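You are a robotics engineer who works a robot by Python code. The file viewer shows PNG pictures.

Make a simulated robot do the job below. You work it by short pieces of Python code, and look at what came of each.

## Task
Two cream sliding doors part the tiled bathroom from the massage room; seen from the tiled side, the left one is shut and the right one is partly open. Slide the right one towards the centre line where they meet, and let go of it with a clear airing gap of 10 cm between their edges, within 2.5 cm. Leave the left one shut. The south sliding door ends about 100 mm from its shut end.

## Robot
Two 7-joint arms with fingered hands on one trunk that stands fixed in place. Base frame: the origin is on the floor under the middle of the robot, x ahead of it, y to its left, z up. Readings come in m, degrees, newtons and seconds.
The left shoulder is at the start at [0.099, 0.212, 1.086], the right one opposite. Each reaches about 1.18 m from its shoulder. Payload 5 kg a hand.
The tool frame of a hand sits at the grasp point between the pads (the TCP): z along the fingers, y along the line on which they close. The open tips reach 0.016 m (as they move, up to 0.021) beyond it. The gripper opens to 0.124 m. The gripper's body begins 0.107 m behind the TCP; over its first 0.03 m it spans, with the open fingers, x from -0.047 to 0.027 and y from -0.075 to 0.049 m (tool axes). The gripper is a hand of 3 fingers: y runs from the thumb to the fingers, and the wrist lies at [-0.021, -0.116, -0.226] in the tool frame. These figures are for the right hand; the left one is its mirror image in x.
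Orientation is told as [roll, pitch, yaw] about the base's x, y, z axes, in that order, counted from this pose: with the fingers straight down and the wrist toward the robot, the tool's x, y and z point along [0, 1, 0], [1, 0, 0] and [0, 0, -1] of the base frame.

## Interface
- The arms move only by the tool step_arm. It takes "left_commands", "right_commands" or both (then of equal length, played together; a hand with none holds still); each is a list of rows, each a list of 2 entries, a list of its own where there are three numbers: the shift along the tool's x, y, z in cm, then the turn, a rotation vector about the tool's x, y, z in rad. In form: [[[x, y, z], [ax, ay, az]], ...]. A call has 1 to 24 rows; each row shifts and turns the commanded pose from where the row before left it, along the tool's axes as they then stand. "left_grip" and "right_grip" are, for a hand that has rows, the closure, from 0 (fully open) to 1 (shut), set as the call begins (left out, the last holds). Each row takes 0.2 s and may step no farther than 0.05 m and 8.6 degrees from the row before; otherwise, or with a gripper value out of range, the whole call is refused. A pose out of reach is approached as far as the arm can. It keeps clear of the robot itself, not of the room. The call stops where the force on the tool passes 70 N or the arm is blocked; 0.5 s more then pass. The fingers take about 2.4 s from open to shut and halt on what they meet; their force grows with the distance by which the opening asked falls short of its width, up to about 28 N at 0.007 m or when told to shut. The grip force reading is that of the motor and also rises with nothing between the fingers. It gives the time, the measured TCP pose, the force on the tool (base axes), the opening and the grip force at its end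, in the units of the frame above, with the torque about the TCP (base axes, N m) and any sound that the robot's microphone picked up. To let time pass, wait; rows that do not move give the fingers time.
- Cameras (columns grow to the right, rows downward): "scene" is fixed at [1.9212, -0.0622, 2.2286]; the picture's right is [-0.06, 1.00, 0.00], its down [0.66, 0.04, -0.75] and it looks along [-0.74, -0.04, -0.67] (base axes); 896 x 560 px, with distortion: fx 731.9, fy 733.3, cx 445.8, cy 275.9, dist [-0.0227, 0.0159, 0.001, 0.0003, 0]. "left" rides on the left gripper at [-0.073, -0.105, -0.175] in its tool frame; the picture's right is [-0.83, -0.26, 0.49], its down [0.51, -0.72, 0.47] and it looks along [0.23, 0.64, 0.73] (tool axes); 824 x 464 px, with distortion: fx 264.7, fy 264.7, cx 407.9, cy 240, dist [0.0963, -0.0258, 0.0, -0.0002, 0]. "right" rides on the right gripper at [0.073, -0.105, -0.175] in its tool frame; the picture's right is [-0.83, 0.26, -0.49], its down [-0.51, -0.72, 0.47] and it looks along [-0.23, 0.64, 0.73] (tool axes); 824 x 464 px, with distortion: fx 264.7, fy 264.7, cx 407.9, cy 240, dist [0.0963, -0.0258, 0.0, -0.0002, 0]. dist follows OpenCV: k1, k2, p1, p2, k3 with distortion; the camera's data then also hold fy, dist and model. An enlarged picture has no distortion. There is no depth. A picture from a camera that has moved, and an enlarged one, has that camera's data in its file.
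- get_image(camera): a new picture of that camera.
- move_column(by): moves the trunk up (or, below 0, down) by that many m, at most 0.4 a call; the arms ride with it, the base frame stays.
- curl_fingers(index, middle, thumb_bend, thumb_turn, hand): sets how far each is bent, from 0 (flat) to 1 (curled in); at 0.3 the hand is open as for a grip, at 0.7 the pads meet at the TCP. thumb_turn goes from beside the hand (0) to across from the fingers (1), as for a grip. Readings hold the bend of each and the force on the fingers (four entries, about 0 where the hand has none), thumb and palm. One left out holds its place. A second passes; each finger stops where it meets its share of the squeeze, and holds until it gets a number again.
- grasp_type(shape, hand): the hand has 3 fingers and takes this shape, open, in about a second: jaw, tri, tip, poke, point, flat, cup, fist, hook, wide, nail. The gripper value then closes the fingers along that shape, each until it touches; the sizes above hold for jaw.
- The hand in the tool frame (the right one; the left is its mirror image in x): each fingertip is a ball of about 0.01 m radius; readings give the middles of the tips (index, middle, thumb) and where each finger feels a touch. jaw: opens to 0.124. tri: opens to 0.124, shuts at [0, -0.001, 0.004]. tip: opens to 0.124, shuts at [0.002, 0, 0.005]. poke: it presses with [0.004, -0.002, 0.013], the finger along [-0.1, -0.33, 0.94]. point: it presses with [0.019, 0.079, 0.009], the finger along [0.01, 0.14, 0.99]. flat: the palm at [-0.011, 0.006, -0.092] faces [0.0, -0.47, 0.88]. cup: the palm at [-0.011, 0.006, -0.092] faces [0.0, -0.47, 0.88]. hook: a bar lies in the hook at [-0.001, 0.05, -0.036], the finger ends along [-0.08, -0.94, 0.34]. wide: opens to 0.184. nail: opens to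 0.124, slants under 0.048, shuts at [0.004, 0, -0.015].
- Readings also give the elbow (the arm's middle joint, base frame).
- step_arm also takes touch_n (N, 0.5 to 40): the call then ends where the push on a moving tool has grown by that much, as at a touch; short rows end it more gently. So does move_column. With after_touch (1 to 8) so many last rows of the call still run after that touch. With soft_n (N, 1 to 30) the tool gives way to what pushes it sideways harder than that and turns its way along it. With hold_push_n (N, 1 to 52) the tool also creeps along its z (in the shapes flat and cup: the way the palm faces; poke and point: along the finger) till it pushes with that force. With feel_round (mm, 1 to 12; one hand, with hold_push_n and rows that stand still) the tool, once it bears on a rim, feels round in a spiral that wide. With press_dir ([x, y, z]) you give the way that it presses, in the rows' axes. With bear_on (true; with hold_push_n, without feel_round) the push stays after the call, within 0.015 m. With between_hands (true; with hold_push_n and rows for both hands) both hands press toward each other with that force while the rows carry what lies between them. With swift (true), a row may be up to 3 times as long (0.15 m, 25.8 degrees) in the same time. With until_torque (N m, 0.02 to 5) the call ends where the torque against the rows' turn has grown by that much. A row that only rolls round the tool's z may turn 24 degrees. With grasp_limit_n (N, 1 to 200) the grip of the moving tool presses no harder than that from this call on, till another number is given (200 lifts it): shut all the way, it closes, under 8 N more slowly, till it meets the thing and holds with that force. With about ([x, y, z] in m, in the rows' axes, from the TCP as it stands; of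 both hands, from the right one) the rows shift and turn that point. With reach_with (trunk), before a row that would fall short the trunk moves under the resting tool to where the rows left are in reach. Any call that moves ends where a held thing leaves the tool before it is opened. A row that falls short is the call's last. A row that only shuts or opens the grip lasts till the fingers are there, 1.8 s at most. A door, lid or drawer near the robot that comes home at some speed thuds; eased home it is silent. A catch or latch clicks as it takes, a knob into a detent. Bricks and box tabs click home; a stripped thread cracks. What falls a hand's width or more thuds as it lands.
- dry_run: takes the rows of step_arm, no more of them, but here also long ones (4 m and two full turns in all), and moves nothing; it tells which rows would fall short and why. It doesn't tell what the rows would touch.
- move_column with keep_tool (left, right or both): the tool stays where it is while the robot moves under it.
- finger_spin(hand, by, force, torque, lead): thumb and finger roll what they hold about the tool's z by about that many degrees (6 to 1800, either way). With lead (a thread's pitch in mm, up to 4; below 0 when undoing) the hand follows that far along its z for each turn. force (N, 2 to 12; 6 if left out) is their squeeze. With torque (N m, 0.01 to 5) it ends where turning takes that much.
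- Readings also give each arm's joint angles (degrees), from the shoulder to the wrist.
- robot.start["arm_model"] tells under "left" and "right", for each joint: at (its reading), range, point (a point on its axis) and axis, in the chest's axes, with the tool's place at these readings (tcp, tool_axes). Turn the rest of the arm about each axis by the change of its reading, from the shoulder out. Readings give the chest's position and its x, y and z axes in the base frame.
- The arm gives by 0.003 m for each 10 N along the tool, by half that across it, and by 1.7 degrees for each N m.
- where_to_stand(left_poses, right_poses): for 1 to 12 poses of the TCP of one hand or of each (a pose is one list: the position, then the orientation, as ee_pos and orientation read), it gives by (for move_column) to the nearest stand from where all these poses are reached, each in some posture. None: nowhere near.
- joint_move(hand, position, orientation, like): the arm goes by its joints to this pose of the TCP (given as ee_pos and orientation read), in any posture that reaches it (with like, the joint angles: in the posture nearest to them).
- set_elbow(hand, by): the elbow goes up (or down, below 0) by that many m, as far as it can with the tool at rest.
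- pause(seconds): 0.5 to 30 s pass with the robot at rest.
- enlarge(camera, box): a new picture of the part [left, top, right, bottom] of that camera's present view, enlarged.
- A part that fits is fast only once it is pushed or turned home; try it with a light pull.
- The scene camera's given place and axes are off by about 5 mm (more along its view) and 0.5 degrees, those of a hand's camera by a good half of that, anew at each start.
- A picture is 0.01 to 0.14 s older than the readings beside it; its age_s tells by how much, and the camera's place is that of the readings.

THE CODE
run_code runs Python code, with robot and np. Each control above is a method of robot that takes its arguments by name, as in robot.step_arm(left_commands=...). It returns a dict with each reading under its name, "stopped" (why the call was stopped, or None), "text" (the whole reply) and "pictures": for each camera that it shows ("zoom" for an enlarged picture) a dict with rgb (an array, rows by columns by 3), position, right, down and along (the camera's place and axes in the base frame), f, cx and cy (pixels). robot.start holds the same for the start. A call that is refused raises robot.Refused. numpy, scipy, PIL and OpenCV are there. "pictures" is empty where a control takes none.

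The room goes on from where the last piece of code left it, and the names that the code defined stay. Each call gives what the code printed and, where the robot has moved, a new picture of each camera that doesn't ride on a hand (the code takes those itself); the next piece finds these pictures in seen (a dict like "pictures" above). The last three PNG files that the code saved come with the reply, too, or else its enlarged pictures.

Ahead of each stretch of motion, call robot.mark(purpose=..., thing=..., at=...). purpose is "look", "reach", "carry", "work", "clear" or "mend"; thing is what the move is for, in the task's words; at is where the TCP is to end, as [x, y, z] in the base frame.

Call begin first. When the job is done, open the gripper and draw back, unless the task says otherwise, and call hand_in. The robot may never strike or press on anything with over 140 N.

Request:
begin()

```text
The code runs in /workdir/runs/start0.
time_s: 0.0
left_ee_pos: [0.6819, 0.2928, 1.2149]
left_orientation: [0.0, 0.0, 0.0]
left_contact_force: [0.4, -0.9, -0.1]
left_wrist_torque: [-0.03, -0.01, -0.03]
left_opening: 0.1234
left_grasp_force: 0.0
left_shape: jaw
left_bend: [0.3, 0.3, 0.3, 0.97]
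left_finger forces: [0.0, 0.0, 0.0, 0.0, 0.0, 0.1]
left_fingertips: [[-0.0085, 0.0714, 0.004], [0.0149, 0.0707, 0.0053], [0.0004, -0.0725, 0.0014]]
left_joint angles: [125.1, 50.6, -38.7, 108.8, 72.8, -115.2, 43.7]
left_elbow: [0.4176, 0.5666, 1.1072]
right_ee_pos: [0.5712, -0.1877, 1.2151]
right_orientation: [0.1, 0.0, -0.1]
right_contact_force: [0.2, -0.2, 0.7]
right_wrist_torque: [-0.01, 0.01, 0.01]
right_opening: 0.1235
right_grasp_force: 0.0
right_shape: jaw
right_bend: [0.3, 0.3, 0.3, 0.97]
right_finger forces: [0.0, 0.0, 0.1, 0.0, 0.0, 0.1]
right_fingertips: [[0.009, 0.072, 0.0034], [-0.0157, 0.0721, 0.005], [0.0002, -0.0718, 0.0025]]
right_joint angles: [138.2, 50.3, -50.1, 123.1, -92.9, 115.2, -113.4]
right_elbow: [0.4149, -0.5607, 1.1768]
trunk travel left (down, up): [-0.275, 0.288]
chest position: [0.0825, -0.0002, 1.0978]
chest axes: [[0.8074, 0.0, -0.59], [0.0, 1.0, 0.0], [0.59, 0.0, 0.8074]]
at 0 s; pictures: scene
```

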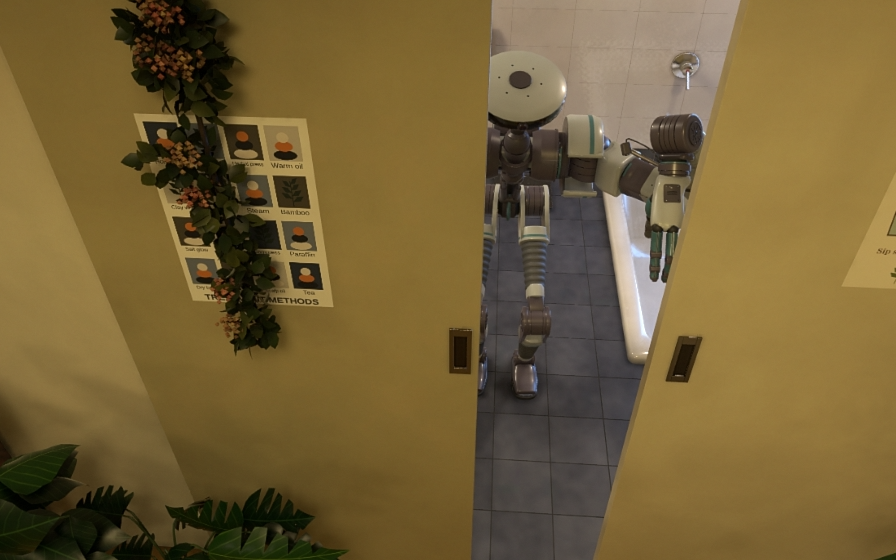

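```python
from PIL import Image
import json
def save(p,name):
    Image.fromarray(np.asarray(p['rgb']).astype(np.uint8)).save(name)
for c in ['left','right']:
    r=robot.get_image(camera=c)
    p=r['pictures'][c]
    print(c,{k:v for k,v in p.items() if k!='rgb'})
    save(p,c+'.png')
    globals()['p_'+c]=p
print(robot.start.keys())
print({k:v for k,v in robot.start['pictures']['scene'].items() if k!='rgb'})
print(robot.start['arm_model'])
```

```text
left {'position': array([0.5766, 0.2182, 1.3901]), 'right': array([-0.2613, -0.8308, -0.4914]), 'down': array([-0.7224,  0.5059, -0.4712]), 'along': array([ 0.6401,  0.2317, -0.7324]), 'f': 264.7, 'cx': 407.9, 'cy': 240.0, 'fy': 264.7, 'dist': array([ 0.0963, -0.0258,  0.    , -0.0002,  0.    ]), 'model': 'radial', 'age_s': 0.042}
right {'position': array([ 0.4656, -0.1154,  1.3915]), 'right': array([ 0.2618, -0.8302,  0.4921]), 'down': array([-0.7217, -0.5071, -0.4713]), 'along': array([ 0.6408, -0.2317, -0.7319]), 'f': 264.7, 'cx': 407.9, 'cy': 240.0, 'fy': 264.7, 'dist': array([ 0.0963, -0.0258,  0.    , -0.0002,  0.    ]), 'model': 'radial', 'age_s': 0.037}
dict_keys(['stopped', 'text', 'time_s', 'left_ee_pos', 'left_orientation', 'left_contact_force', 'left_wrist_torque', 'left_opening', 'left_grasp_force', 'left_shape', 'left_bend', 'left_finger forces', 'left_fingertips', 'left_joint angles', 'left_elbow', 'right_ee_pos', 'right_orientation', 'right_contact_force', 'right_wrist_torque', 'right_opening', 'right_grasp_force', 'right_shape', 'right_bend', 'right_finger forces', 'right_fingertips', 'right_joint angles', 'right_elbow', 'trunk travel left (down, up)', 'chest position', 'chest axes', 'pictures', 'arm_model'])
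{'position': array([ 1.9212, -0.0622,  2.2286]), 'right': array([-0.0593,  0.9982,  0.    ]), 'down': array([ 0.6646,  0.0395, -0.7462]), 'along': array([-0.7448, -0.0442, -0.6658]), 'f': 731.9, 'cx': 445.8, 'cy': 275.9, 'fy': 733.3, 'dist': array([-0.0227,  0.0159,  0.001 ,  0.0003,  0.    ]), 'model': 'radial', 'age_s': 0.048}
{'left': {'at': [125.07, 50.63, -38.71, 108.82, 72.75, -115.17, 43.67], 'range': [[-66.0, 170.0], [-23.0, 147.0], [-147.0, 147.0], [2.0, 144.0], [-164.0, 164.0], [-115.0, 115.0], [-172.0, 172.0]], 'point': [[0.02, 0.1279, 0.0], [0.02, 0.2117, 0.0], [0.0945, 0.3227, 0.0523], [0.2665, 0.5673, 0.2072], [0.2528, 0.5007, 0.3362], [0.1875, 0.3131, 0.5614], [0.2402, 0.3131, 0.5455]], 'axis': [[0.0, -1.0, 0.0], [-0.5746, 0.0, 0.8185], [-0.5191, -0.7731, -0.3644], [0.8531, -0.4949, -0.1653], [0.2173, 0.6249, -0.7499], [-0.2001, -0.7234, -0.6608], [-0.9571, 0.0, 0.2898]], 'slides': [False, False, False, False, False, False, False], 'tcp': [0.4141, 0.2917, 0.4476], 'tool_axes': [[0.0, 1.0, -0.0002], [0.8075, 0.0001, 0.5899], [0.5899, -0.0001, -0.8075]]}, 'right': {'at': [138.16, 50.34, -50.09, 123.09, -92.87, 115.16, -113.43], 'range': [[-66.0, 170.0], [-23.0, 147.0], [-147.0, 147.0], [2.0, 144.0], [-164.0, 164.0], [-115.0, 115.0], [-172.0, 172.0]], 'point': [[0.02, -0.128, 0.0], [0.02, -0.2117, 0.0], [0.0811, -0.3222, 0.0682], [0.2206, -0.5625, 0.2586], [0.189, -0.4587, 0.356], [0.0981, -0.2093, 0.4964], [0.1507, -0.2093, 0.4805]], 'axis': [[0.0, -1.0, 0.0], [0.745, 0.0, -0.6671], [0.4257, -0.7699, 0.4755], [-0.9009, -0.4095, 0.1437], [-0.3029, 0.8305, 0.4675], [-0.2653, 0.3977, -0.8783], [0.9573, -0.0001, -0.2892]], 'slides': [False, False, False, False, False, False, False], 'tcp': [0.3247, -0.1879, 0.3828], 'tool_axes': [[0.0001, 1.0, 0.0001], [0.807, -0.0002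, 0.5905], [0.5905, 0.0, -0.807]]}}
at 0 s; pictures: left.png, right.png
```

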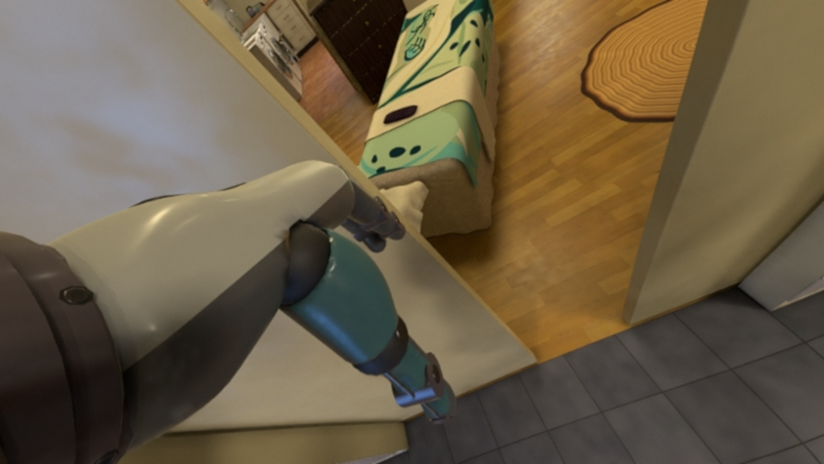

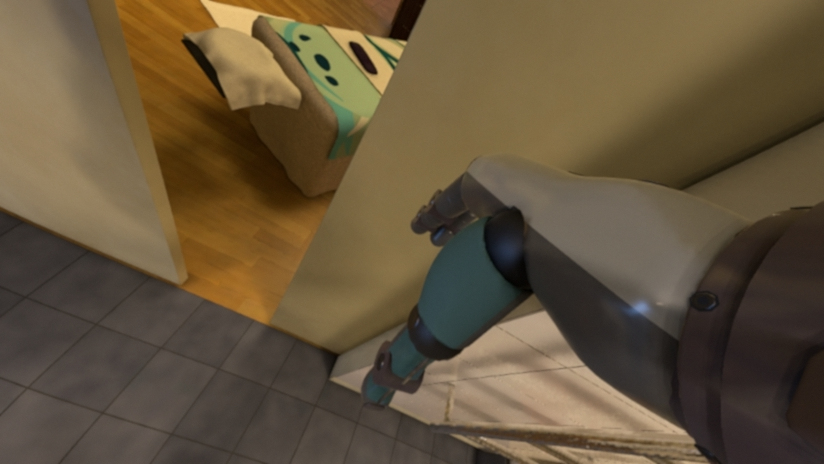

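```python
import cv2
def ray(p,u,v):
    K=np.array([[p['f'],0,p['cx']],[0,p.get('fy',p['f']),p['cy']],[0,0,1.]])
    d=p.get('dist',None)
    d=np.zeros(5) if d is None else np.array(d,float)
    n=cv2.undistortPointsIter(np.array([[[u,v]]],float),K,d,None,None,(cv2.TERM_CRITERIA_COUNT|cv2.TERM_CRITERIA_EPS,100,1e-10))[0,0]
    r=n[0]*np.array(p['right'])+n[1]*np.array(p['down'])+np.array(p['along'])
    return np.array(p['position']),r/np.linalg.norm(r)
def hit(p,u,v,ax,val):
    o,r=ray(p,u,v); return o+r*(val-o[ax])/r[ax]
def proj(p,X):
    X=np.array(X,float)-p['position']
    x,y,z=X@p['right'],X@p['down'],X@p['along']
    x/=z;y/=z
    d=p.get('dist',None)
    if d is not None:
        r2=x*x+y*y;k=1+d[0]*r2+d[1]*r2*r2+d[4]*r2**3
        x,y=x*k+2*d[2]*x*y+d[3]*(r2+2*x*x),y*k+d[2]*(r2+2*y*y)+2*d[3]*x*y
    return np.array([p['f']*x+p['cx'],p.get('fy',p['f'])*y+p['cy']])
p_scene=robot.start['pictures']['scene']
for n,p,pts in [('left',p_left,[(537,363),(633,324),(623,320),(738,285),(407,421)]),('right',p_right,[(181,284),(188,279),(270,323),(338,354),(0,208)])]:
    for q in pts: print(n,q,hit(p,*q,2,0).round(3))
z=robot.enlarge(camera='left',box=[500,0,824,400]);save(z['pictures']['zoom'],'a.png');zl=z['pictures']['zoom']
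z=robot.enlarge(camera='right',box=[60,0,460,380]);save(z['pictures']['zoom'],'b.png');zr=z['pictures']['zoom']
z=robot.enlarge(camera='scene',box=[420,270,740,470]);save(z['pictures']['zoom'],'c.png');zs=z['pictures']['zoom']
print({k:v for k,v in zl.items() if k!='rgb'},zl['rgb'].shape)
```

```text
left (537, 363) [0.805 0.298 0.   ]
left (633, 324) [ 0.81  -0.094  0.   ]
left (623, 320) [ 0.834 -0.076  0.   ]
left (738, 285) [ 0.805 -0.436  0.   ]
left (407, 421) [0.796 0.976 0.   ]
right (181, 284) [0.828 0.304 0.   ]
right (188, 279) [0.856 0.299 0.   ]
right (270, 323) [ 0.823 -0.074  0.   ]
right (338, 354) [ 0.82  -0.419  0.   ]
right (0, 208) [0.821 0.894 0.   ]
{'position': array([0.5766, 0.2182, 1.3901]), 'right': array([-0.2613, -0.8308, -0.4914]), 'down': array([-0.7224,  0.5059, -0.4712]), 'along': array([ 0.6401,  0.2317, -0.7324]), 'f': 319.9, 'cx': 330.2, 'cy': 273.5, 'age_s': 0.042} (460, 824, 3)
at 0 s; pictures: a.png, b.png, c.png
```

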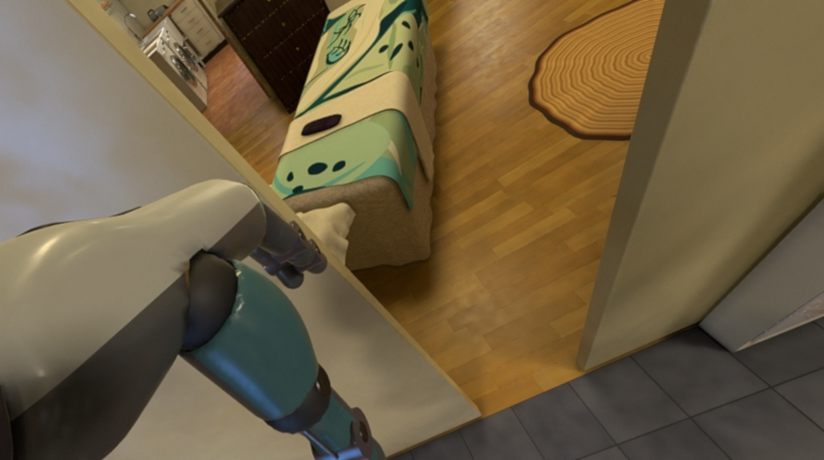

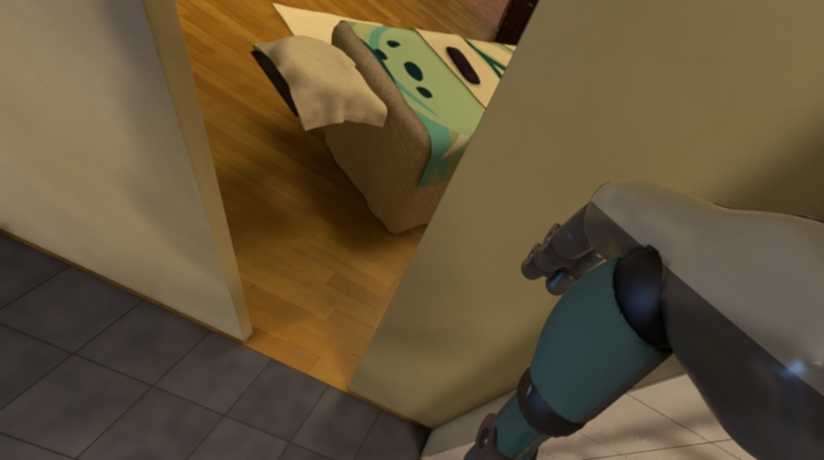

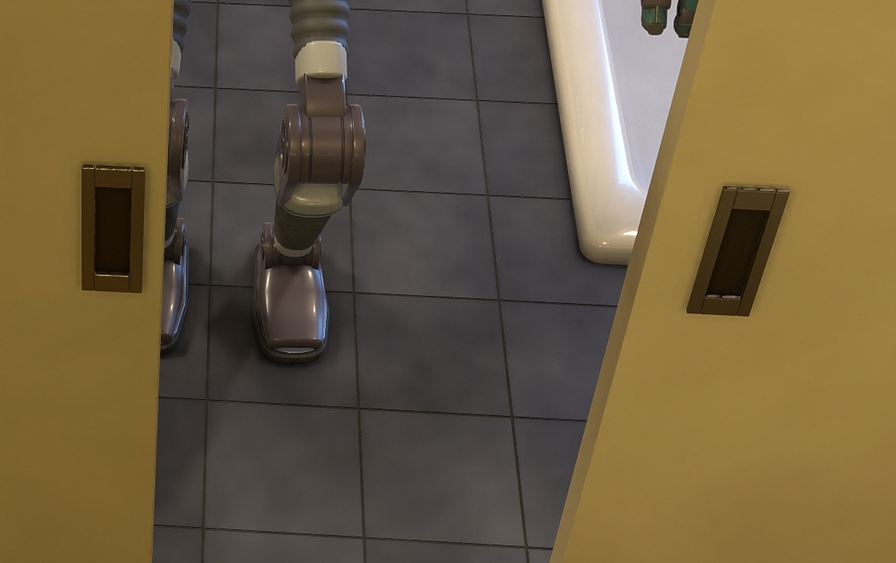

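```python
print({k:v for k,v in zs.items() if k!='rgb'})
for X in [0.84,0.85,0.86]:
  print(X)
  for q in [(82,165),(145,167),(82,290),(142,292),(96,187),(131,188),(96,274),(129,275),(172,10),(153,550),(722,186),(790,189),(687,313),(750,316),(715,10),(563,555)]:
    print(q,hit(zs,*q,0,X).round(3))
for X in [(0.81,-0.125,1.0),(0.81,-0.125,0.9),(0.81,0.345,1.0),(0.81,0.345,0.9)]:
    print(X,proj(p_left,X),proj(p_right,X))
```

```text
{'position': array([ 1.9212, -0.0622,  2.2286]), 'right': array([-0.0593,  0.9982,  0.    ]), 'down': array([ 0.6646,  0.0395, -0.7462]), 'along': array([-0.7448, -0.0442, -0.6658]), 'f': 2042.6, 'cx': 72.0, 'cy': 18.9, 'age_s': 0.048}
0.84
(82, 165) [ 0.84  -0.119  1.114]
(145, 167) [ 0.84  -0.071  1.115]
(82, 290) [ 0.84  -0.118  0.97 ]
(142, 292) [ 0.84  -0.07   0.971]
(96, 187) [ 0.84  -0.108  1.09 ]
(131, 188) [ 0.84  -0.081  1.091]
(96, 274) [ 0.84  -0.107  0.99 ]
(129, 275) [ 0.84  -0.081  0.991]
(172, 10) [ 0.84  -0.056  1.274]
(153, 550) [ 0.84  -0.052  0.61 ]
(722, 186) [0.84  0.36  1.121]
(790, 189) [0.84  0.41  1.121]
(687, 313) [0.84  0.363 0.975]
(750, 316) [0.84  0.412 0.975]
(715, 10) [0.84  0.319 1.294]
(563, 555) [0.84  0.319 0.635]
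0.85
(82, 165) [ 0.85  -0.118  1.124]
(145, 167) [ 0.85  -0.071  1.125]
(82, 290) [ 0.85  -0.118  0.981]
(142, 292) [ 0.85  -0.07   0.982]
(96, 187) [ 0.85  -0.108  1.101]
(131, 188) [ 0.85  -0.081  1.102]
(96, 274) [ 0.85  -0.107  1.001]
(129, 275) [ 0.85  -0.081  1.002]
(172, 10) [ 0.85  -0.056  1.283]
(153, 550) [ 0.85  -0.052  0.625]
(722, 186) [0.85  0.356 1.131]
(790, 189) [0.85  0.405 1.131]
(687, 313) [0.85  0.359 0.987]
(750, 316) [0.85  0.408 0.987]
(715, 10) [0.85  0.315 1.303]
(563, 555) [0.85  0.315 0.65 ]
0.86
(82, 165) [ 0.86  -0.118  1.135]
(145, 167) [ 0.86  -0.071  1.135]
(82, 290) [ 0.86  -0.117  0.993]
(142, 292) [ 0.86  -0.07   0.994]
(96, 187) [ 0.86  -0.107  1.111]
(131, 188) [ 0.86  -0.081  1.112]
(96, 274) [ 0.86  -0.106  1.013]
(129, 275) [ 0.86  -0.08   1.013]
(172, 10) [ 0.86  -0.056  1.292]
(153, 550) [ 0.86  -0.052  0.64 ]
(722, 186) [0.86  0.352 1.141]
(790, 189) [0.86  0.401 1.141]
(687, 313) [0.86  0.355 0.998]
(750, 316) [0.86  0.403 0.998]
(715, 10) [0.86  0.311 1.311]
(563, 555) [0.86  0.312 0.665]
(0.81, -0.125, 1.0) [744.31833266 111.80635112] [358.55815354 209.11370794]
(0.81, -0.125, 0.9) [717.63853594 165.84475333] [342.21211175 234.4972178 ]
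(0.81, 0.345, 1.0) [422.39568976 285.36034477] [58.72278348 25.74853903]
(0.81, 0.345, 0.9) [444.82614799 302.69253038] [83.32197317 87.83176143]
at 0 s; pictures: none, as the robot has not moved
```

```python
Z={}
def zoom(cam,box,name):
    z=robot.enlarge(camera=cam,box=box)['pictures']['zoom']; Z[name]=z; save(z,name+'.png'); return z
zoom('left',[560,260,700,340],'l_bot')
zoom('left',[620,10,800,110],'l_top')
zoom('right',[150,240,310,330],'r_bot')
```

```text
at 0 s; pictures: l_bot.png, l_top.png, r_bot.png
```

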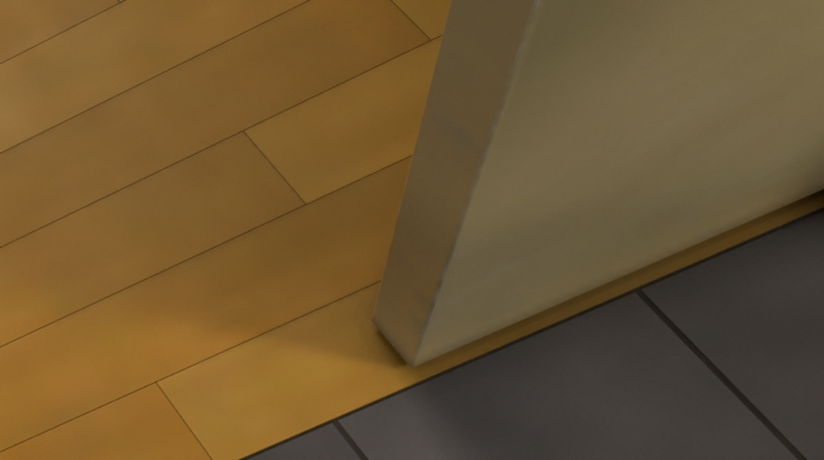

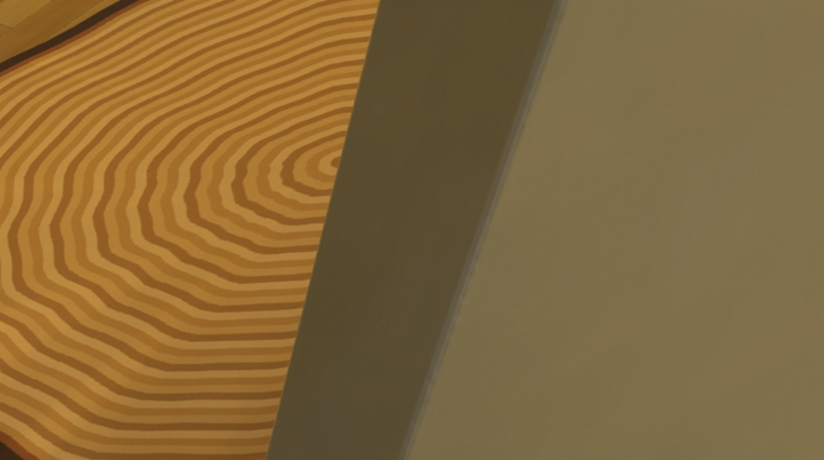

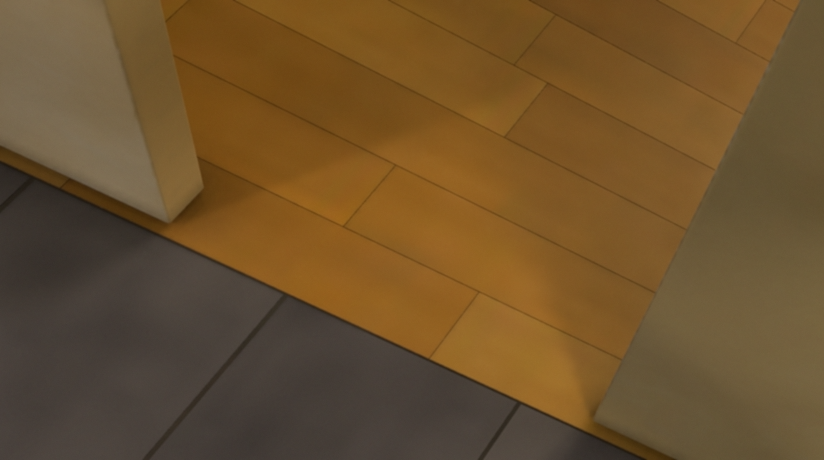

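```python
for h in [0,0.01]:
  print('h',h)
  print('L: R door near',hit(Z['l_bot'],415,366,2,h).round(4),'far',hit(Z['l_bot'],373,320,2,h).round(4),'bottom right',hit(Z['l_bot'],822,190,2,h).round(4))
  print('R: L door near',hit(Z['r_bot'],168,223,2,h).round(4),'far',hit(Z['r_bot'],204,188,2,h).round(4),'R door near',hit(Z['r_bot'],593,418,2,h).round(4))
print('tile edge',hit(Z['l_bot'],335,421,2,0).round(4),hit(Z['l_bot'],640,291,2,0).round(4),hit(Z['r_bot'],287,295,2,0).round(4),hit(Z['r_bot'],520,403,2,0).round(4),hit(Z['r_bot'],32,180,2,0).round(4))
for X in [0.81,0.82]:
  print('l_top near',hit(Z['l_top'],564,0,0,X).round(4),hit(Z['l_top'],406,458,0,X).round(4),'far',hit(Z['l_top'],380,0,0,X+.035).round(4),hit(Z['l_top'],268,458,0,X+.035).round(4))
zoom('right',[350,0,510,90],'r_top')
zoom('right',[40,0,200,90],'r_topL')
zoom('left',[170,0,330,90],'l_topL')
```

```text
h 0
L: R door near [ 0.8104 -0.0822  0.    ] far [ 0.8472 -0.0804  0.    ] bottom right [ 0.8111 -0.3487  0.    ]
R: L door near [0.8233 0.3029 0.    ] far [0.8602 0.3013 0.    ] R door near [ 0.8239 -0.0699  0.    ]
h 0.01
L: R door near [ 0.8087 -0.08    0.01  ] far [ 0.8453 -0.0783  0.01  ] bottom right [ 0.8095 -0.3446  0.01  ]
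R: L door near [0.8207 0.2999 0.01  ] far [0.8574 0.2983 0.01  ] R door near [ 0.8213 -0.0702  0.01  ]
tile edge [ 0.7987 -0.0176  0.    ] [ 0.7987 -0.2233  0.    ] [0.811  0.1949 0.    ] [ 0.81   -0.0108 -0.    ] [0.8098 0.4006 0.    ]
l_top near [ 0.81   -0.0761  1.1528] [ 0.81   -0.0766  1.04  ] far [ 0.845  -0.0738  1.1475] [ 0.845  -0.0747  1.0226]
l_top near [ 0.82   -0.0887  1.1426] [ 0.82   -0.0893  1.025 ] far [ 0.855  -0.0846  1.1384] [ 0.855  -0.0856  1.009 ]
at 0 s; pictures: r_top.png, r_topL.png, l_topL.png
```

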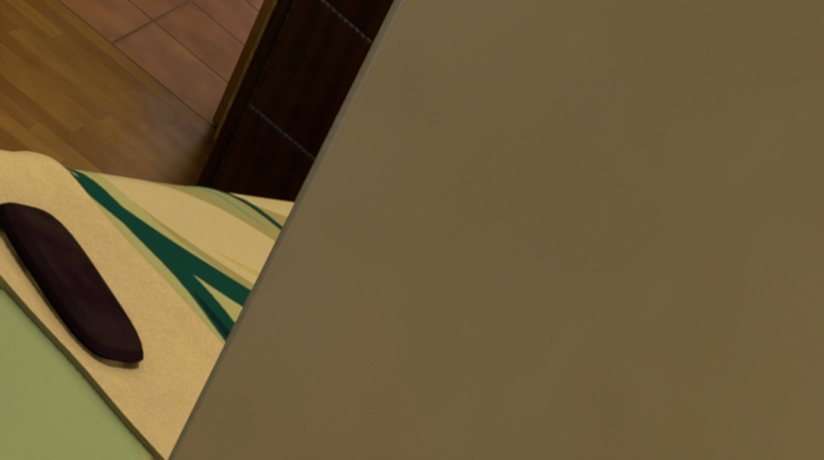

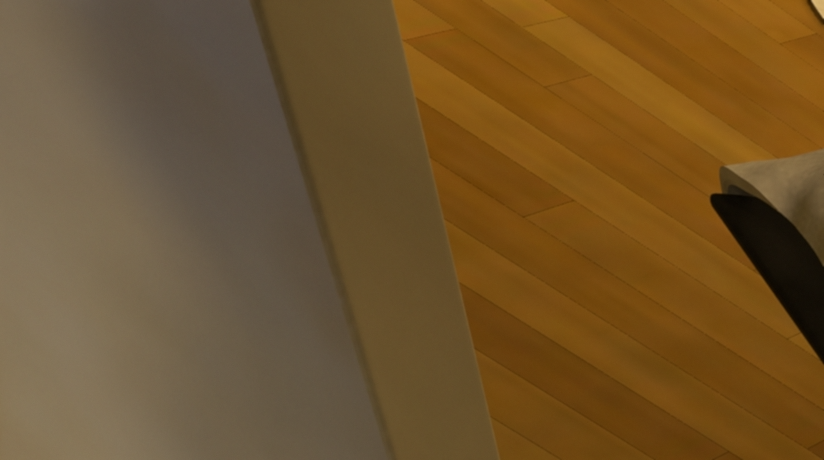

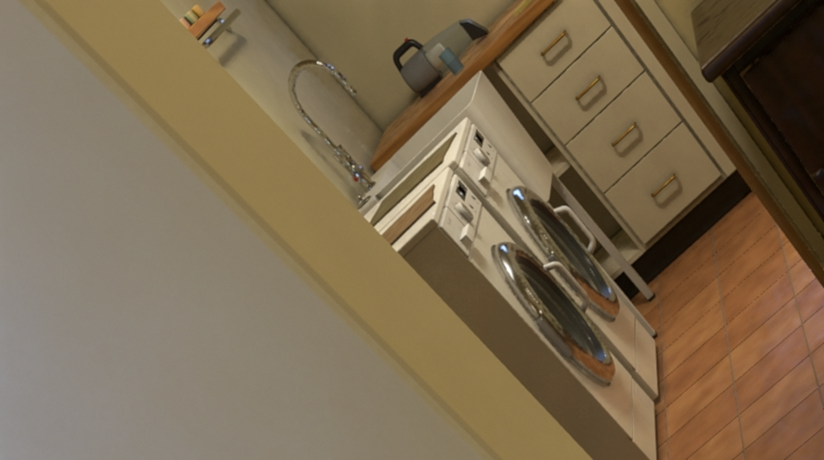

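```python
def inter(a,b):
    (o1,r1),(o2,r2)=a,b
    t=np.linalg.solve(np.array([r1[:2],-r2[:2]]).T,(o2-o1)[:2])
    return (o1+t[0]*r1).round(4),round((o2+t[1]*r2)[2],3)
print('R near',inter(ray(Z['l_top'],485,230),ray(Z['r_top'],285,230)))
print('L near',inter(ray(Z['l_topL'],260,230),ray(Z['r_topL'],322,230)))
print('L far',inter(ray(Z['l_topL'],375,230),ray(Z['r_topL'],447,230)))
print('R far, scene',inter(ray(Z['l_top'],324,230),ray(zs,163,280)))
print(robot.start['text'])
```

```text
R near (array([ 0.8097, -0.076 ,  1.1043]), np.float64(1.269))
L near (array([0.8185, 0.2983, 1.3755]), np.float64(1.004))
L far (array([0.8554, 0.2974, 1.3644]), np.float64(0.993))
R far, scene (array([ 0.8259, -0.0534,  1.1146]), np.float64(0.97))
time_s: 0.0
left_ee_pos: [0.6819, 0.2928, 1.2149]
left_orientation: [0.0, 0.0, 0.0]
left_contact_force: [0.4, -0.9, -0.1]
left_wrist_torque: [-0.03, -0.01, -0.03]
left_opening: 0.1234
left_grasp_force: 0.0
left_shape: jaw
left_bend: [0.3, 0.3, 0.3, 0.97]
left_finger forces: [0.0, 0.0, 0.0, 0.0, 0.0, 0.1]
left_fingertips: [[-0.0085, 0.0714, 0.004], [0.0149, 0.0707, 0.0053], [0.0004, -0.0725, 0.0014]]
left_joint angles: [125.1, 50.6, -38.7, 108.8, 72.8, -115.2, 43.7]
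left_elbow: [0.4176, 0.5666, 1.1072]
right_ee_pos: [0.5712, -0.1877, 1.2151]
right_orientation: [0.1, 0.0, -0.1]
right_contact_force: [0.2, -0.2, 0.7]
right_wrist_torque: [-0.01, 0.01, 0.01]
right_opening: 0.1235
right_grasp_force: 0.0
right_shape: jaw
right_bend: [0.3, 0.3, 0.3, 0.97]
right_finger forces: [0.0, 0.0, 0.1, 0.0, 0.0, 0.1]
right_fingertips: [[0.009, 0.072, 0.0034], [-0.0157, 0.0721, 0.005], [0.0002, -0.0718, 0.0025]]
right_joint angles: [138.2, 50.3, -50.1, 123.1, -92.9, 115.2, -113.4]
right_elbow: [0.4149, -0.5607, 1.1768]
trunk travel left (down, up): [-0.275, 0.288]
chest position: [0.0825, -0.0002, 1.0978]
chest axes: [[0.8074, 0.0, -0.59], [0.0, 1.0, 0.0], [0.59, 0.0, 0.8074]]
at 0 s; pictures: none, as the robot has not moved
```

```python
from scipy.spatial.transform import Rotation as Rot, Slerp
R0=np.array([[0,1,0],[1,0,0],[0,0,-1.]]).T
def Rof(o): return Rot.from_euler('xyz',o,degrees=True).as_matrix()@R0
def rows_from(p0,R_0,poses):
    rows=[];p=np.array(p0,float);R=R_0
    for q,Rn in poses:
        rows.append([(R.T@(np.array(q)-p)*100).tolist(),Rot.from_matrix(R.T@Rn).as_rotvec().tolist()])
        p=np.array(q,float);R=Rn
    return rows
def ease(n,ramp=3):
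    v=np.array([min(1,(i+.7)/ramp,(n-i-.3)/ramp) for i in range(n)]);return np.cumsum(v)/v.sum()
def path(p0,R_0,p1,R_1,n,ramp=3):
    sl=Slerp([0,1],Rot.from_matrix([R_0,R_1]))
    return [(np.array(p0)+(np.array(p1)-np.array(p0))*s,sl(min(s,1)).as_matrix()) for s in ease(n,ramp)]
s0=robot.start
P0=np.array(s0['right_ee_pos']);Rs=Rof(s0['right_orientation'])
Rp=Rof([0,-90,0]);print(Rp.round(2))
P1=np.array([0.778,-0.185,1.215])
app=path(P0,Rs,P1,Rp,15)
rows=rows_from(P0,Rs,app+[([0.805,-0.185,1.215],Rp),([0.805,-0.1,1.215],Rp),([0.805,0,1.215],Rp),([0.805,0.1,1.215],Rp),([0.70,0.1,1.215],Rp)])
print(max(np.degrees(np.linalg.norm(r[1])) for r in rows))
d=robot.dry_run(right_commands=rows);print(d['text'])
for q in [(432,428),(330,380),(338,354),(478,452)]: print(q,hit(p_right,*q,2,0).round(3))
zoom('right',[300,240,824,464],'r_side')
zoom('scene',[430,315,510,385],'pull')
```

```text
[[ 0.  0.  1.]
 [ 1.  0.  0.]
 [ 0.  1. -0.]]
7.258064516129041
right hand would fall short: row 10, 11, 12, 13, 14, 15, 16, 17, 18, 19, 20 (row 10: joint 5 at its end (1 is at the shoulder); short by 0.007 m and 4.0 degrees; another posture of the arm reaches the last pose; with reach_with the robot looks for a place from which the rows are in reach)
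right fingertips at the last pose, as now bent (base frame): [[0.703, 0.109, 1.286], [0.704, 0.084, 1.287], [0.701, 0.1, 1.143]]
(432, 428) [ 0.701 -1.011  0.   ]
(330, 380) [ 0.71  -0.434  0.   ]
(338, 354) [ 0.82  -0.419  0.   ]
(478, 452) [ 0.691 -1.306  0.   ]
at 0 s; pictures: scene, r_side.png, pull.png
```

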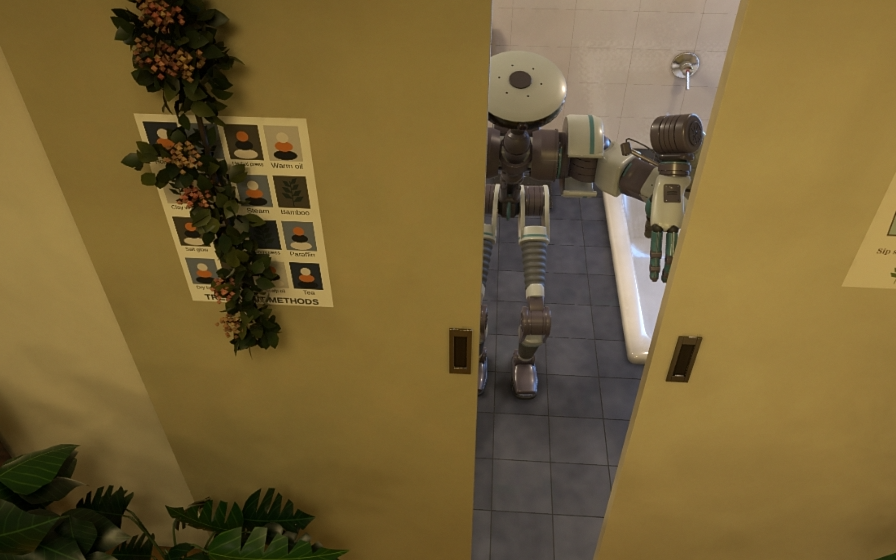

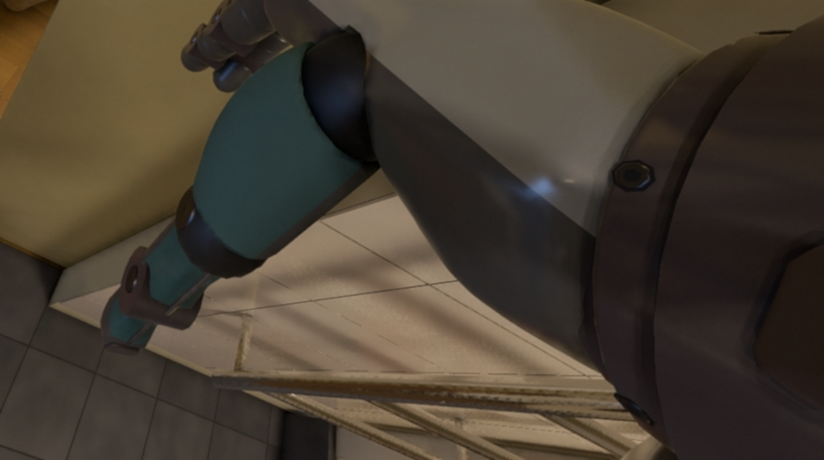

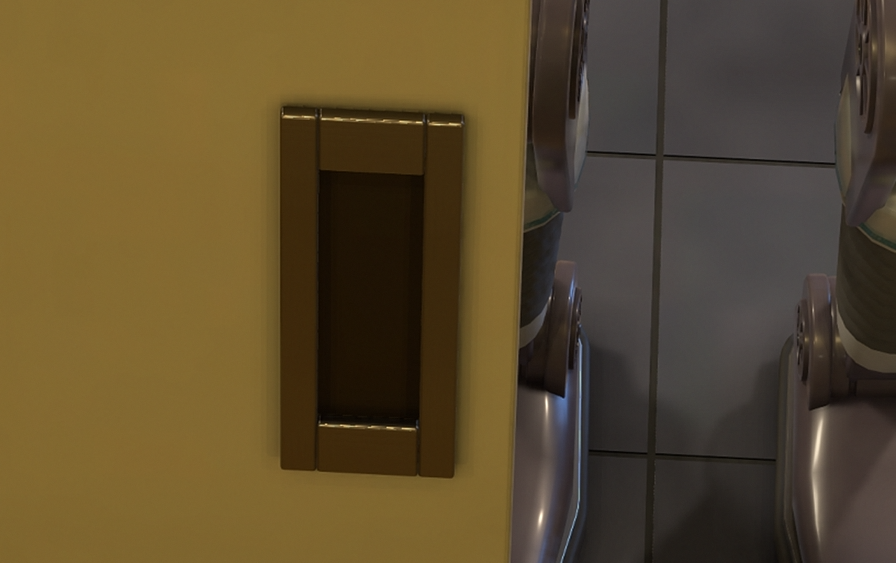

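```python
def Rroll(phi): return Rot.from_euler('x',phi,degrees=True).as_matrix()@Rp
for zc in [1.215,1.05,1.35]:
  for phi in [-120,-90,-60,-30,30,60,90]:
    Rt=Rroll(phi)
    P1=np.array([0.778,-0.185,zc])
    app=path(P0,Rs,P1,Rt,18)
    rows=rows_from(P0,Rs,app+[([0.805,-0.185,zc],Rt),([0.805,-0.1,zc],Rt),([0.805,0,zc],Rt),([0.805,0.1,zc],Rt),([0.70,0.1,zc],Rt)])
    d=robot.dry_run(right_commands=rows)
    print(zc,phi,'tool y',Rt[:,1].round(2),round(np.degrees(Rot.from_matrix(Rs.T@Rt).magnitude())),d['text'].split('\n')[0][:200])
print(d.keys())
```

```text
1.215 -120 tool y [ 0.    0.87 -0.5 ] 139 right hand would fall short: row 10, 11, 12, 13, 14, 15, 16, 17, 18, 19, 20, 21, 22, 23 (row 10: joint 1, 7 at its end (1 is at the shoulder); short by 0.006 m and 4.0 degrees; another posture of the 
1.215 -90 tool y [0. 1. 0.] 120 right hand would fall short: row 15, 16, 17, 18, 19, 20 (row 15: joint 1, 7 at its end (1 is at the shoulder); short by 0.013 m and 7.0 degrees; another posture of the arm reaches the last pose; with 
1.215 -60 tool y [0.   0.87 0.5 ] 105 right hand would fall short: row 17, 18, 19, 20, 21, 22, 23 (row 17: joint 5, 7 at its end (1 is at the shoulder); short by 0.009 m and 4.0 degrees; another posture of the arm reaches the last pose; w
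1.215 -30 tool y [0.   0.5  0.87] 94 right hand would fall short: row 13, 14, 15, 16, 17, 18, 19, 20, 21, 22, 23 (row 13: joint 5 at its end (1 is at the shoulder); short by 0.01 m and 5.0 degrees; another posture of the arm reaches the 
1.215 30 tool y [ 0.   -0.5   0.87] 94 right hand would fall short: row 12, 13, 14, 15, 16, 17, 18, 19, 20, 21, 22, 23 (row 12: joint 5 at its end (1 is at the shoulder); short by 0.005 m and 2.0 degrees; another posture of the arm reaches
1.215 60 tool y [ 0.   -0.87  0.5 ] 104 right hand would fall short: row 15, 16, 23 (row 15: joint 1, 5 at its end (1 is at the shoulder); short by 0.008 m and 4.0 degrees; another posture of the arm reaches the last pose; with reach_with t
1.215 90 tool y [ 0. -1.  0.] 120 right hand would fall short: row 23 (row 23: joint 1, 6 at its end (1 is at the shoulder); short by 0.059 m and 0.0 degrees; another posture of the arm reaches the last pose; with reach_with the robot
1.05 -120 tool y [ 0.    0.87 -0.5 ] 139 right hand would fall short: row 12, 13, 14, 15, 16, 17, 18, 19, 20, 21, 22 (row 12: joint 1, 7 at its end (1 is at the shoulder); short by 0.013 m and 7.0 degrees; another posture of the arm reaches 
1.05 -90 tool y [0. 1. 0.] 120 right hand would fall short: row 15, 16, 17, 18, 19, 20, 21, 22, 23 (row 15: joint 5, 7 at its end (1 is at the shoulder); short by 0.018 m and 9.0 degrees; another posture of the arm reaches the last
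1.05 -60 tool y [0.   0.87 0.5 ] 105 right hand would fall short: row 13, 14, 15, 16, 17, 18, 19, 20, 21, 22, 23 (row 13: joint 5, 7 at its end (1 is at the shoulder); short by 0.005 m and 2.0 degrees; another posture of the arm reaches 
1.05 -30 tool y [0.   0.5  0.87] 94 right hand would fall short: row 11, 12, 13, 14, 15, 16, 17, 18, 19, 20, 21, 22, 23 (row 11: joint 4, 5 at its end (1 is at the shoulder); short by 0.008 m and 3.0 degrees; another posture of the arm 
1.05 30 tool y [ 0.   -0.5   0.87] 94 right hand would fall short: row 10, 11, 12, 13, 14, 15, 16, 17, 18, 19, 20, 21, 22, 23 (row 10: joint 4 at its end (1 is at the shoulder); short by 0.013 m and 5.0 degrees; another posture of the arm
1.05 60 tool y [ 0.   -0.87  0.5 ] 104 right hand would fall short: row 12, 13, 14, 15, 16, 17, 18, 19, 20, 23 (row 12: joint 1, 4, 5 at its end (1 is at the shoulder); short by 0.009 m and 3.0 degrees; another posture of the arm reaches t
1.05 90 tool y [ 0. -1.  0.] 120 every row is in reach
1.35 -120 tool y [ 0.    0.87 -0.5 ] 139 right hand would fall short: row 9, 10, 11, 12, 13, 14, 15, 16, 17, 18, 19, 20, 21, 22, 23 (row 9: joint 1, 7 at its end (1 is at the shoulder); short by 0.005 m and 2.0 degrees; another posture of th
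1.35 -90 tool y [0. 1. 0.] 120 right hand would fall short: row 12, 13, 14, 15, 16, 17, 18, 19, 20, 21, 22, 23 (row 12: joint 1, 7 at its end (1 is at the shoulder); short by 0.007 m and 3.0 degrees; another posture of the arm reac
1.35 -60 tool y [0.   0.87 0.5 ] 105 right hand would fall short: row 22, 23 (row 22: joint 5, 7 at its end (1 is at the shoulder); short by 0.098 m and 0.0 degrees; another posture of the arm reaches the last pose; with reach_with the r
1.35 -30 tool y [0.   0.5  0.87] 94 right hand would fall short: row 18, 19, 20, 21, 22, 23 (row 18: joint 5, 7 at its end (1 is at the shoulder); short by 0.004 m and 2.0 degrees; another posture of the arm reaches the last pose; with 
1.35 30 tool y [ 0.   -0.5   0.87] 94 right hand would fall short: row 14, 15, 16, 17, 18, 19, 20, 21, 22, 23 (row 14: joint 1, 5 at its end (1 is at the shoulder); short by 0.012 m and 4.0 degrees; another posture of the arm reaches the 
1.35 60 tool y [ 0.   -0.87  0.5 ] 104 right hand would fall short: row 23 (row 23: joint 1, 6 at its end (1 is at the shoulder); short by 0.096 m and 0.0 degrees; another posture of the arm reaches the last pose; with reach_with the robot
1.35 90 tool y [ 0. -1.  0.] 120 right hand would fall short: row 23 (row 23: joint 1, 6 at its end (1 is at the shoulder); short by 0.091 m and 0.0 degrees; another posture of the arm reaches the last pose; with reach_with the robot
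dict_keys(['stopped', 'text', 'right hand would fall short', 'right fingertips at the last pose, as now bent (base frame)', 'pictures'])
at 0 s; pictures: scene
```

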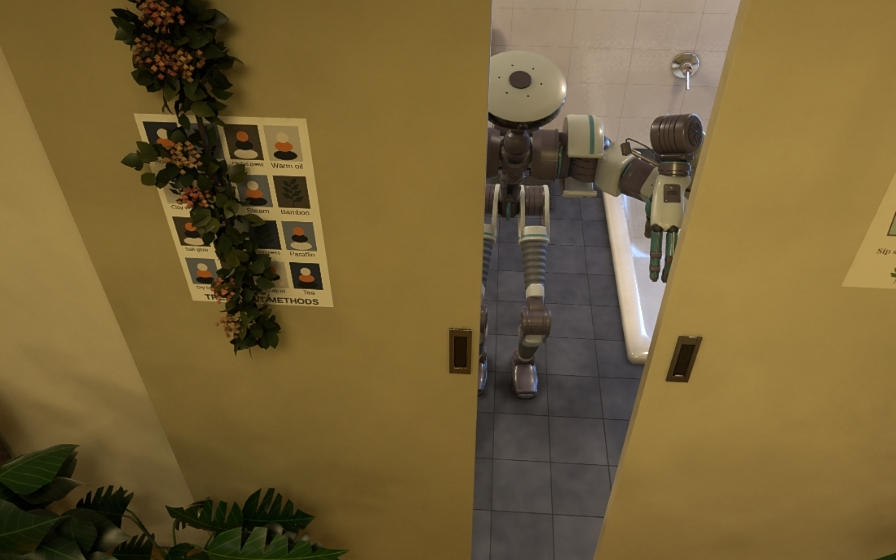

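```python
from scipy.optimize import least_squares
AM=robot.start['arm_model']
Cp=np.array(s0['chest position']);CR=np.array(s0['chest axes']).T
def fk(hand,q,full=False):
    m=AM[hand];R=np.eye(3);t=np.zeros(3);pts=[]
    for i in range(7):
        a=np.array(m['axis'][i]);a/=np.linalg.norm(a);p=np.array(m['point'][i])
        pts.append(Cp+CR@(R@p+t))
        Ri=Rot.from_rotvec(a*np.radians(q[i]-m['at'][i])).as_matrix()
        t=R@(p-Ri@p)+t;R=R@Ri
    P=Cp+CR@(R@np.array(m['tcp'])+t);Rt=CR@R@np.array(m['tool_axes']).T
    return (P,Rt,np.array(pts)) if full else (P,Rt)
q0=np.array(s0['right_joint angles'])
print(fk('right',q0,True))
rng=np.array(AM['right']['range'])
def ik(hand,P,R,qs,w=0.002,margin=8):
    lo=rng[:,0]+margin;hi=rng[:,1]-margin
    def f(q):
        p,r=fk(hand,q)
        return np.r_[(p-P)*100,Rot.from_matrix(R.T@r).as_rotvec()*30,w*(q-qs)]
    s=least_squares(f,np.clip(qs,lo+.01,hi-.01),bounds=(lo,hi),max_nfev=80)
    return s.x,np.linalg.norm(s.fun[:6])
np.set_printoptions(suppress=True,linewidth=160)
for zc in [1.0,1.2,1.35]:
  for phi in [-90,-45,0,45,90,135,180]:
    Rt=Rroll(phi);out=[];q=q0
    for y in [-0.185,-0.05,0.09]:
        q,e=ik('right',np.array([0.8,y,zc]),Rt,q)
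        out.append((q.round(0).astype(int).tolist(),round(e,2),fk('right',q,True)[2][3].round(2).tolist()))
    print(zc,phi,out[0],out[2])
```

```text
(array([ 0.57043984, -0.18790854,  1.21554268]), array([[ 4.62464007e-04,  9.99965862e-01,  1.43254675e-03],
       [ 9.99999748e-01, -5.21903617e-04, -5.78637579e-04],
       [-5.56341034e-04,  1.43284883e-03, -9.99965811e-01]]), array([[ 0.098648  , -0.1282    ,  1.086     ],
       [ 0.098648  , -0.2119    ,  1.086     ],
       [ 0.18828027, -0.32233605,  1.10509429],
       [ 0.41336669, -0.56246942,  1.17670623],
       [ 0.44517683, -0.45860914,  1.27397319],
       [ 0.45432141, -0.20914078,  1.44087765],
       [ 0.48744442, -0.20917682,  1.39703225]]))
1.0 -90 ([162, 56, -125, 123, -156, 28, -164], np.float64(14.68), [0.35, -0.59, 1.24]) ([155, 26, -115, 118, -156, 47, -164], np.float64(10.73), [0.49, -0.39, 1.29])
1.0 -45 ([84, 67, -43, 121, -156, 12, -164], np.float64(14.21), [0.27, -0.64, 0.97]) ([114, 40, -70, 118, -156, 38, -164], np.float64(18.99), [0.48, -0.5, 1.01])
1.0 0 ([49, 29, -3, 119, -156, 4, -164], np.float64(12.67), [0.23, -0.44, 0.68]) ([65, 21, -26, 112, -156, 8, -164], np.float64(22.58), [0.35, -0.37, 0.71])
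1.0 45 ([160, 24, -139, 121, -156, 107, 3], np.float64(11.99), [0.48, -0.39, 1.31]) ([162, -10, -139, 106, -139, 107, 13], np.float64(8.23), [0.49, -0.11, 1.33])
1.0 90 ([157, 26, -139, 122, -150, 107, 46], np.float64(2.03), [0.49, -0.4, 1.29]) ([159, -13, -137, 101, -120, 107, 55], np.float64(0.0), [0.5, -0.08, 1.31])
1.0 135 ([123, 44, -90, 125, -156, 107, 47], np.float64(0.0), [0.47, -0.52, 1.07]) ([143, 6, -109, 104, -132, 107, 71], np.float64(0.0), [0.56, -0.23, 1.21])
1.0 180 ([82, 33, -32, 127, -156, 101, 44], np.float64(0.0), [0.42, -0.46, 0.82]) ([108, 15, -68, 112, -156, 104, 73], np.float64(0.0), [0.55, -0.3, 0.95])
1.2 -90 ([162, 61, -110, 123, -156, 26, -164], np.float64(11.26), [0.32, -0.62, 1.23]) ([162, 31, -108, 117, -156, 44, -164], np.float64(4.29), [0.45, -0.43, 1.33])
1.2 -45 ([103, 65, -46, 123, -156, 24, -164], np.float64(7.37), [0.32, -0.63, 1.02]) ([125, 36, -65, 118, -156, 48, -164], np.float64(12.44), [0.5, -0.47, 1.09])
1.2 0 ([69, 29, -3, 125, -156, 29, -164], np.float64(10.51), [0.36, -0.44, 0.76]) ([86, 19, -25, 117, -156, 34, -164], np.float64(20.39), [0.47, -0.36, 0.81])
1.2 45 ([162, 37, -116, 121, -156, 107, -23], np.float64(11.66), [0.43, -0.47, 1.31]) ([162, 6, -122, 105, -156, 107, -13], np.float64(7.36), [0.5, -0.23, 1.35])
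1.2 90 ([162, 38, -118, 123, -152, 107, 19], np.float64(1.85), [0.43, -0.48, 1.3]) ([162, 4, -117, 101, -134, 107, 28], np.float64(5.2), [0.5, -0.22, 1.35])
1.2 135 ([146, 43, -89, 120, -135, 107, 41], np.float64(0.0), [0.45, -0.51, 1.21]) ([157, 9, -101, 100, -120, 107, 58], np.float64(0.0), [0.51, -0.25, 1.32])
1.2 180 ([113, 38, -41, 119, -134, 107, 52], np.float64(0.0), [0.49, -0.49, 1.03]) ([130, 14, -66, 105, -135, 107, 73], np.float64(0.0), [0.57, -0.29, 1.13])
1.35 -90 ([162, 61, -101, 117, -156, 22, -164], np.float64(11.75), [0.31, -0.61, 1.23]) ([162, 33, -99, 112, -156, 41, -164], np.float64(5.89), [0.44, -0.44, 1.33])
1.35 -45 ([120, 60, -52, 119, -156, 30, -164], np.float64(2.61), [0.36, -0.61, 1.08]) ([135, 32, -64, 112, -156, 51, -164], np.float64(7.77), [0.51, -0.44, 1.16])
1.35 0 ([89, 29, -6, 121, -156, 43, -164], np.float64(9.01), [0.46, -0.44, 0.86]) ([103, 17, -26, 112, -156, 47, -164], np.float64(18.43), [0.54, -0.33, 0.94])
1.35 45 ([162, 44, -97, 119, -156, 101, -45], np.float64(10.03), [0.4, -0.52, 1.3]) ([162, 12, -103, 101, -156, 107, -34], np.float64(7.58), [0.49, -0.28, 1.36])
1.35 90 ([162, 41, -101, 116, -150, 107, -1], np.float64(1.65), [0.42, -0.5, 1.31]) ([162, 11, -101, 96, -142, 107, 7], np.float64(6.33), [0.49, -0.27, 1.36])
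1.35 135 ([158, 40, -86, 109, -126, 107, 31], np.float64(0.0), [0.43, -0.49, 1.29]) ([162, 9, -92, 90, -119, 107, 44], np.float64(1.55), [0.49, -0.25, 1.36])
1.35 180 ([135, 37, -49, 106, -121, 107, 51], np.float64(0.0), [0.49, -0.48, 1.17]) ([144, 11, -63, 92, -125, 107, 67], np.float64(0.0), [0.55, -0.27, 1.25])
at 0 s; pictures: none, as the robot has not moved
```

```python
zoom('scene',[600,160,730,290],'hand_s')
zoom('right',[395,165,515,255],'tips_r')
zoom('right',[330,310,460,420],'thumb_r')
```

```text
at 0 s; pictures: hand_s.png, tips_r.png, thumb_r.png
```

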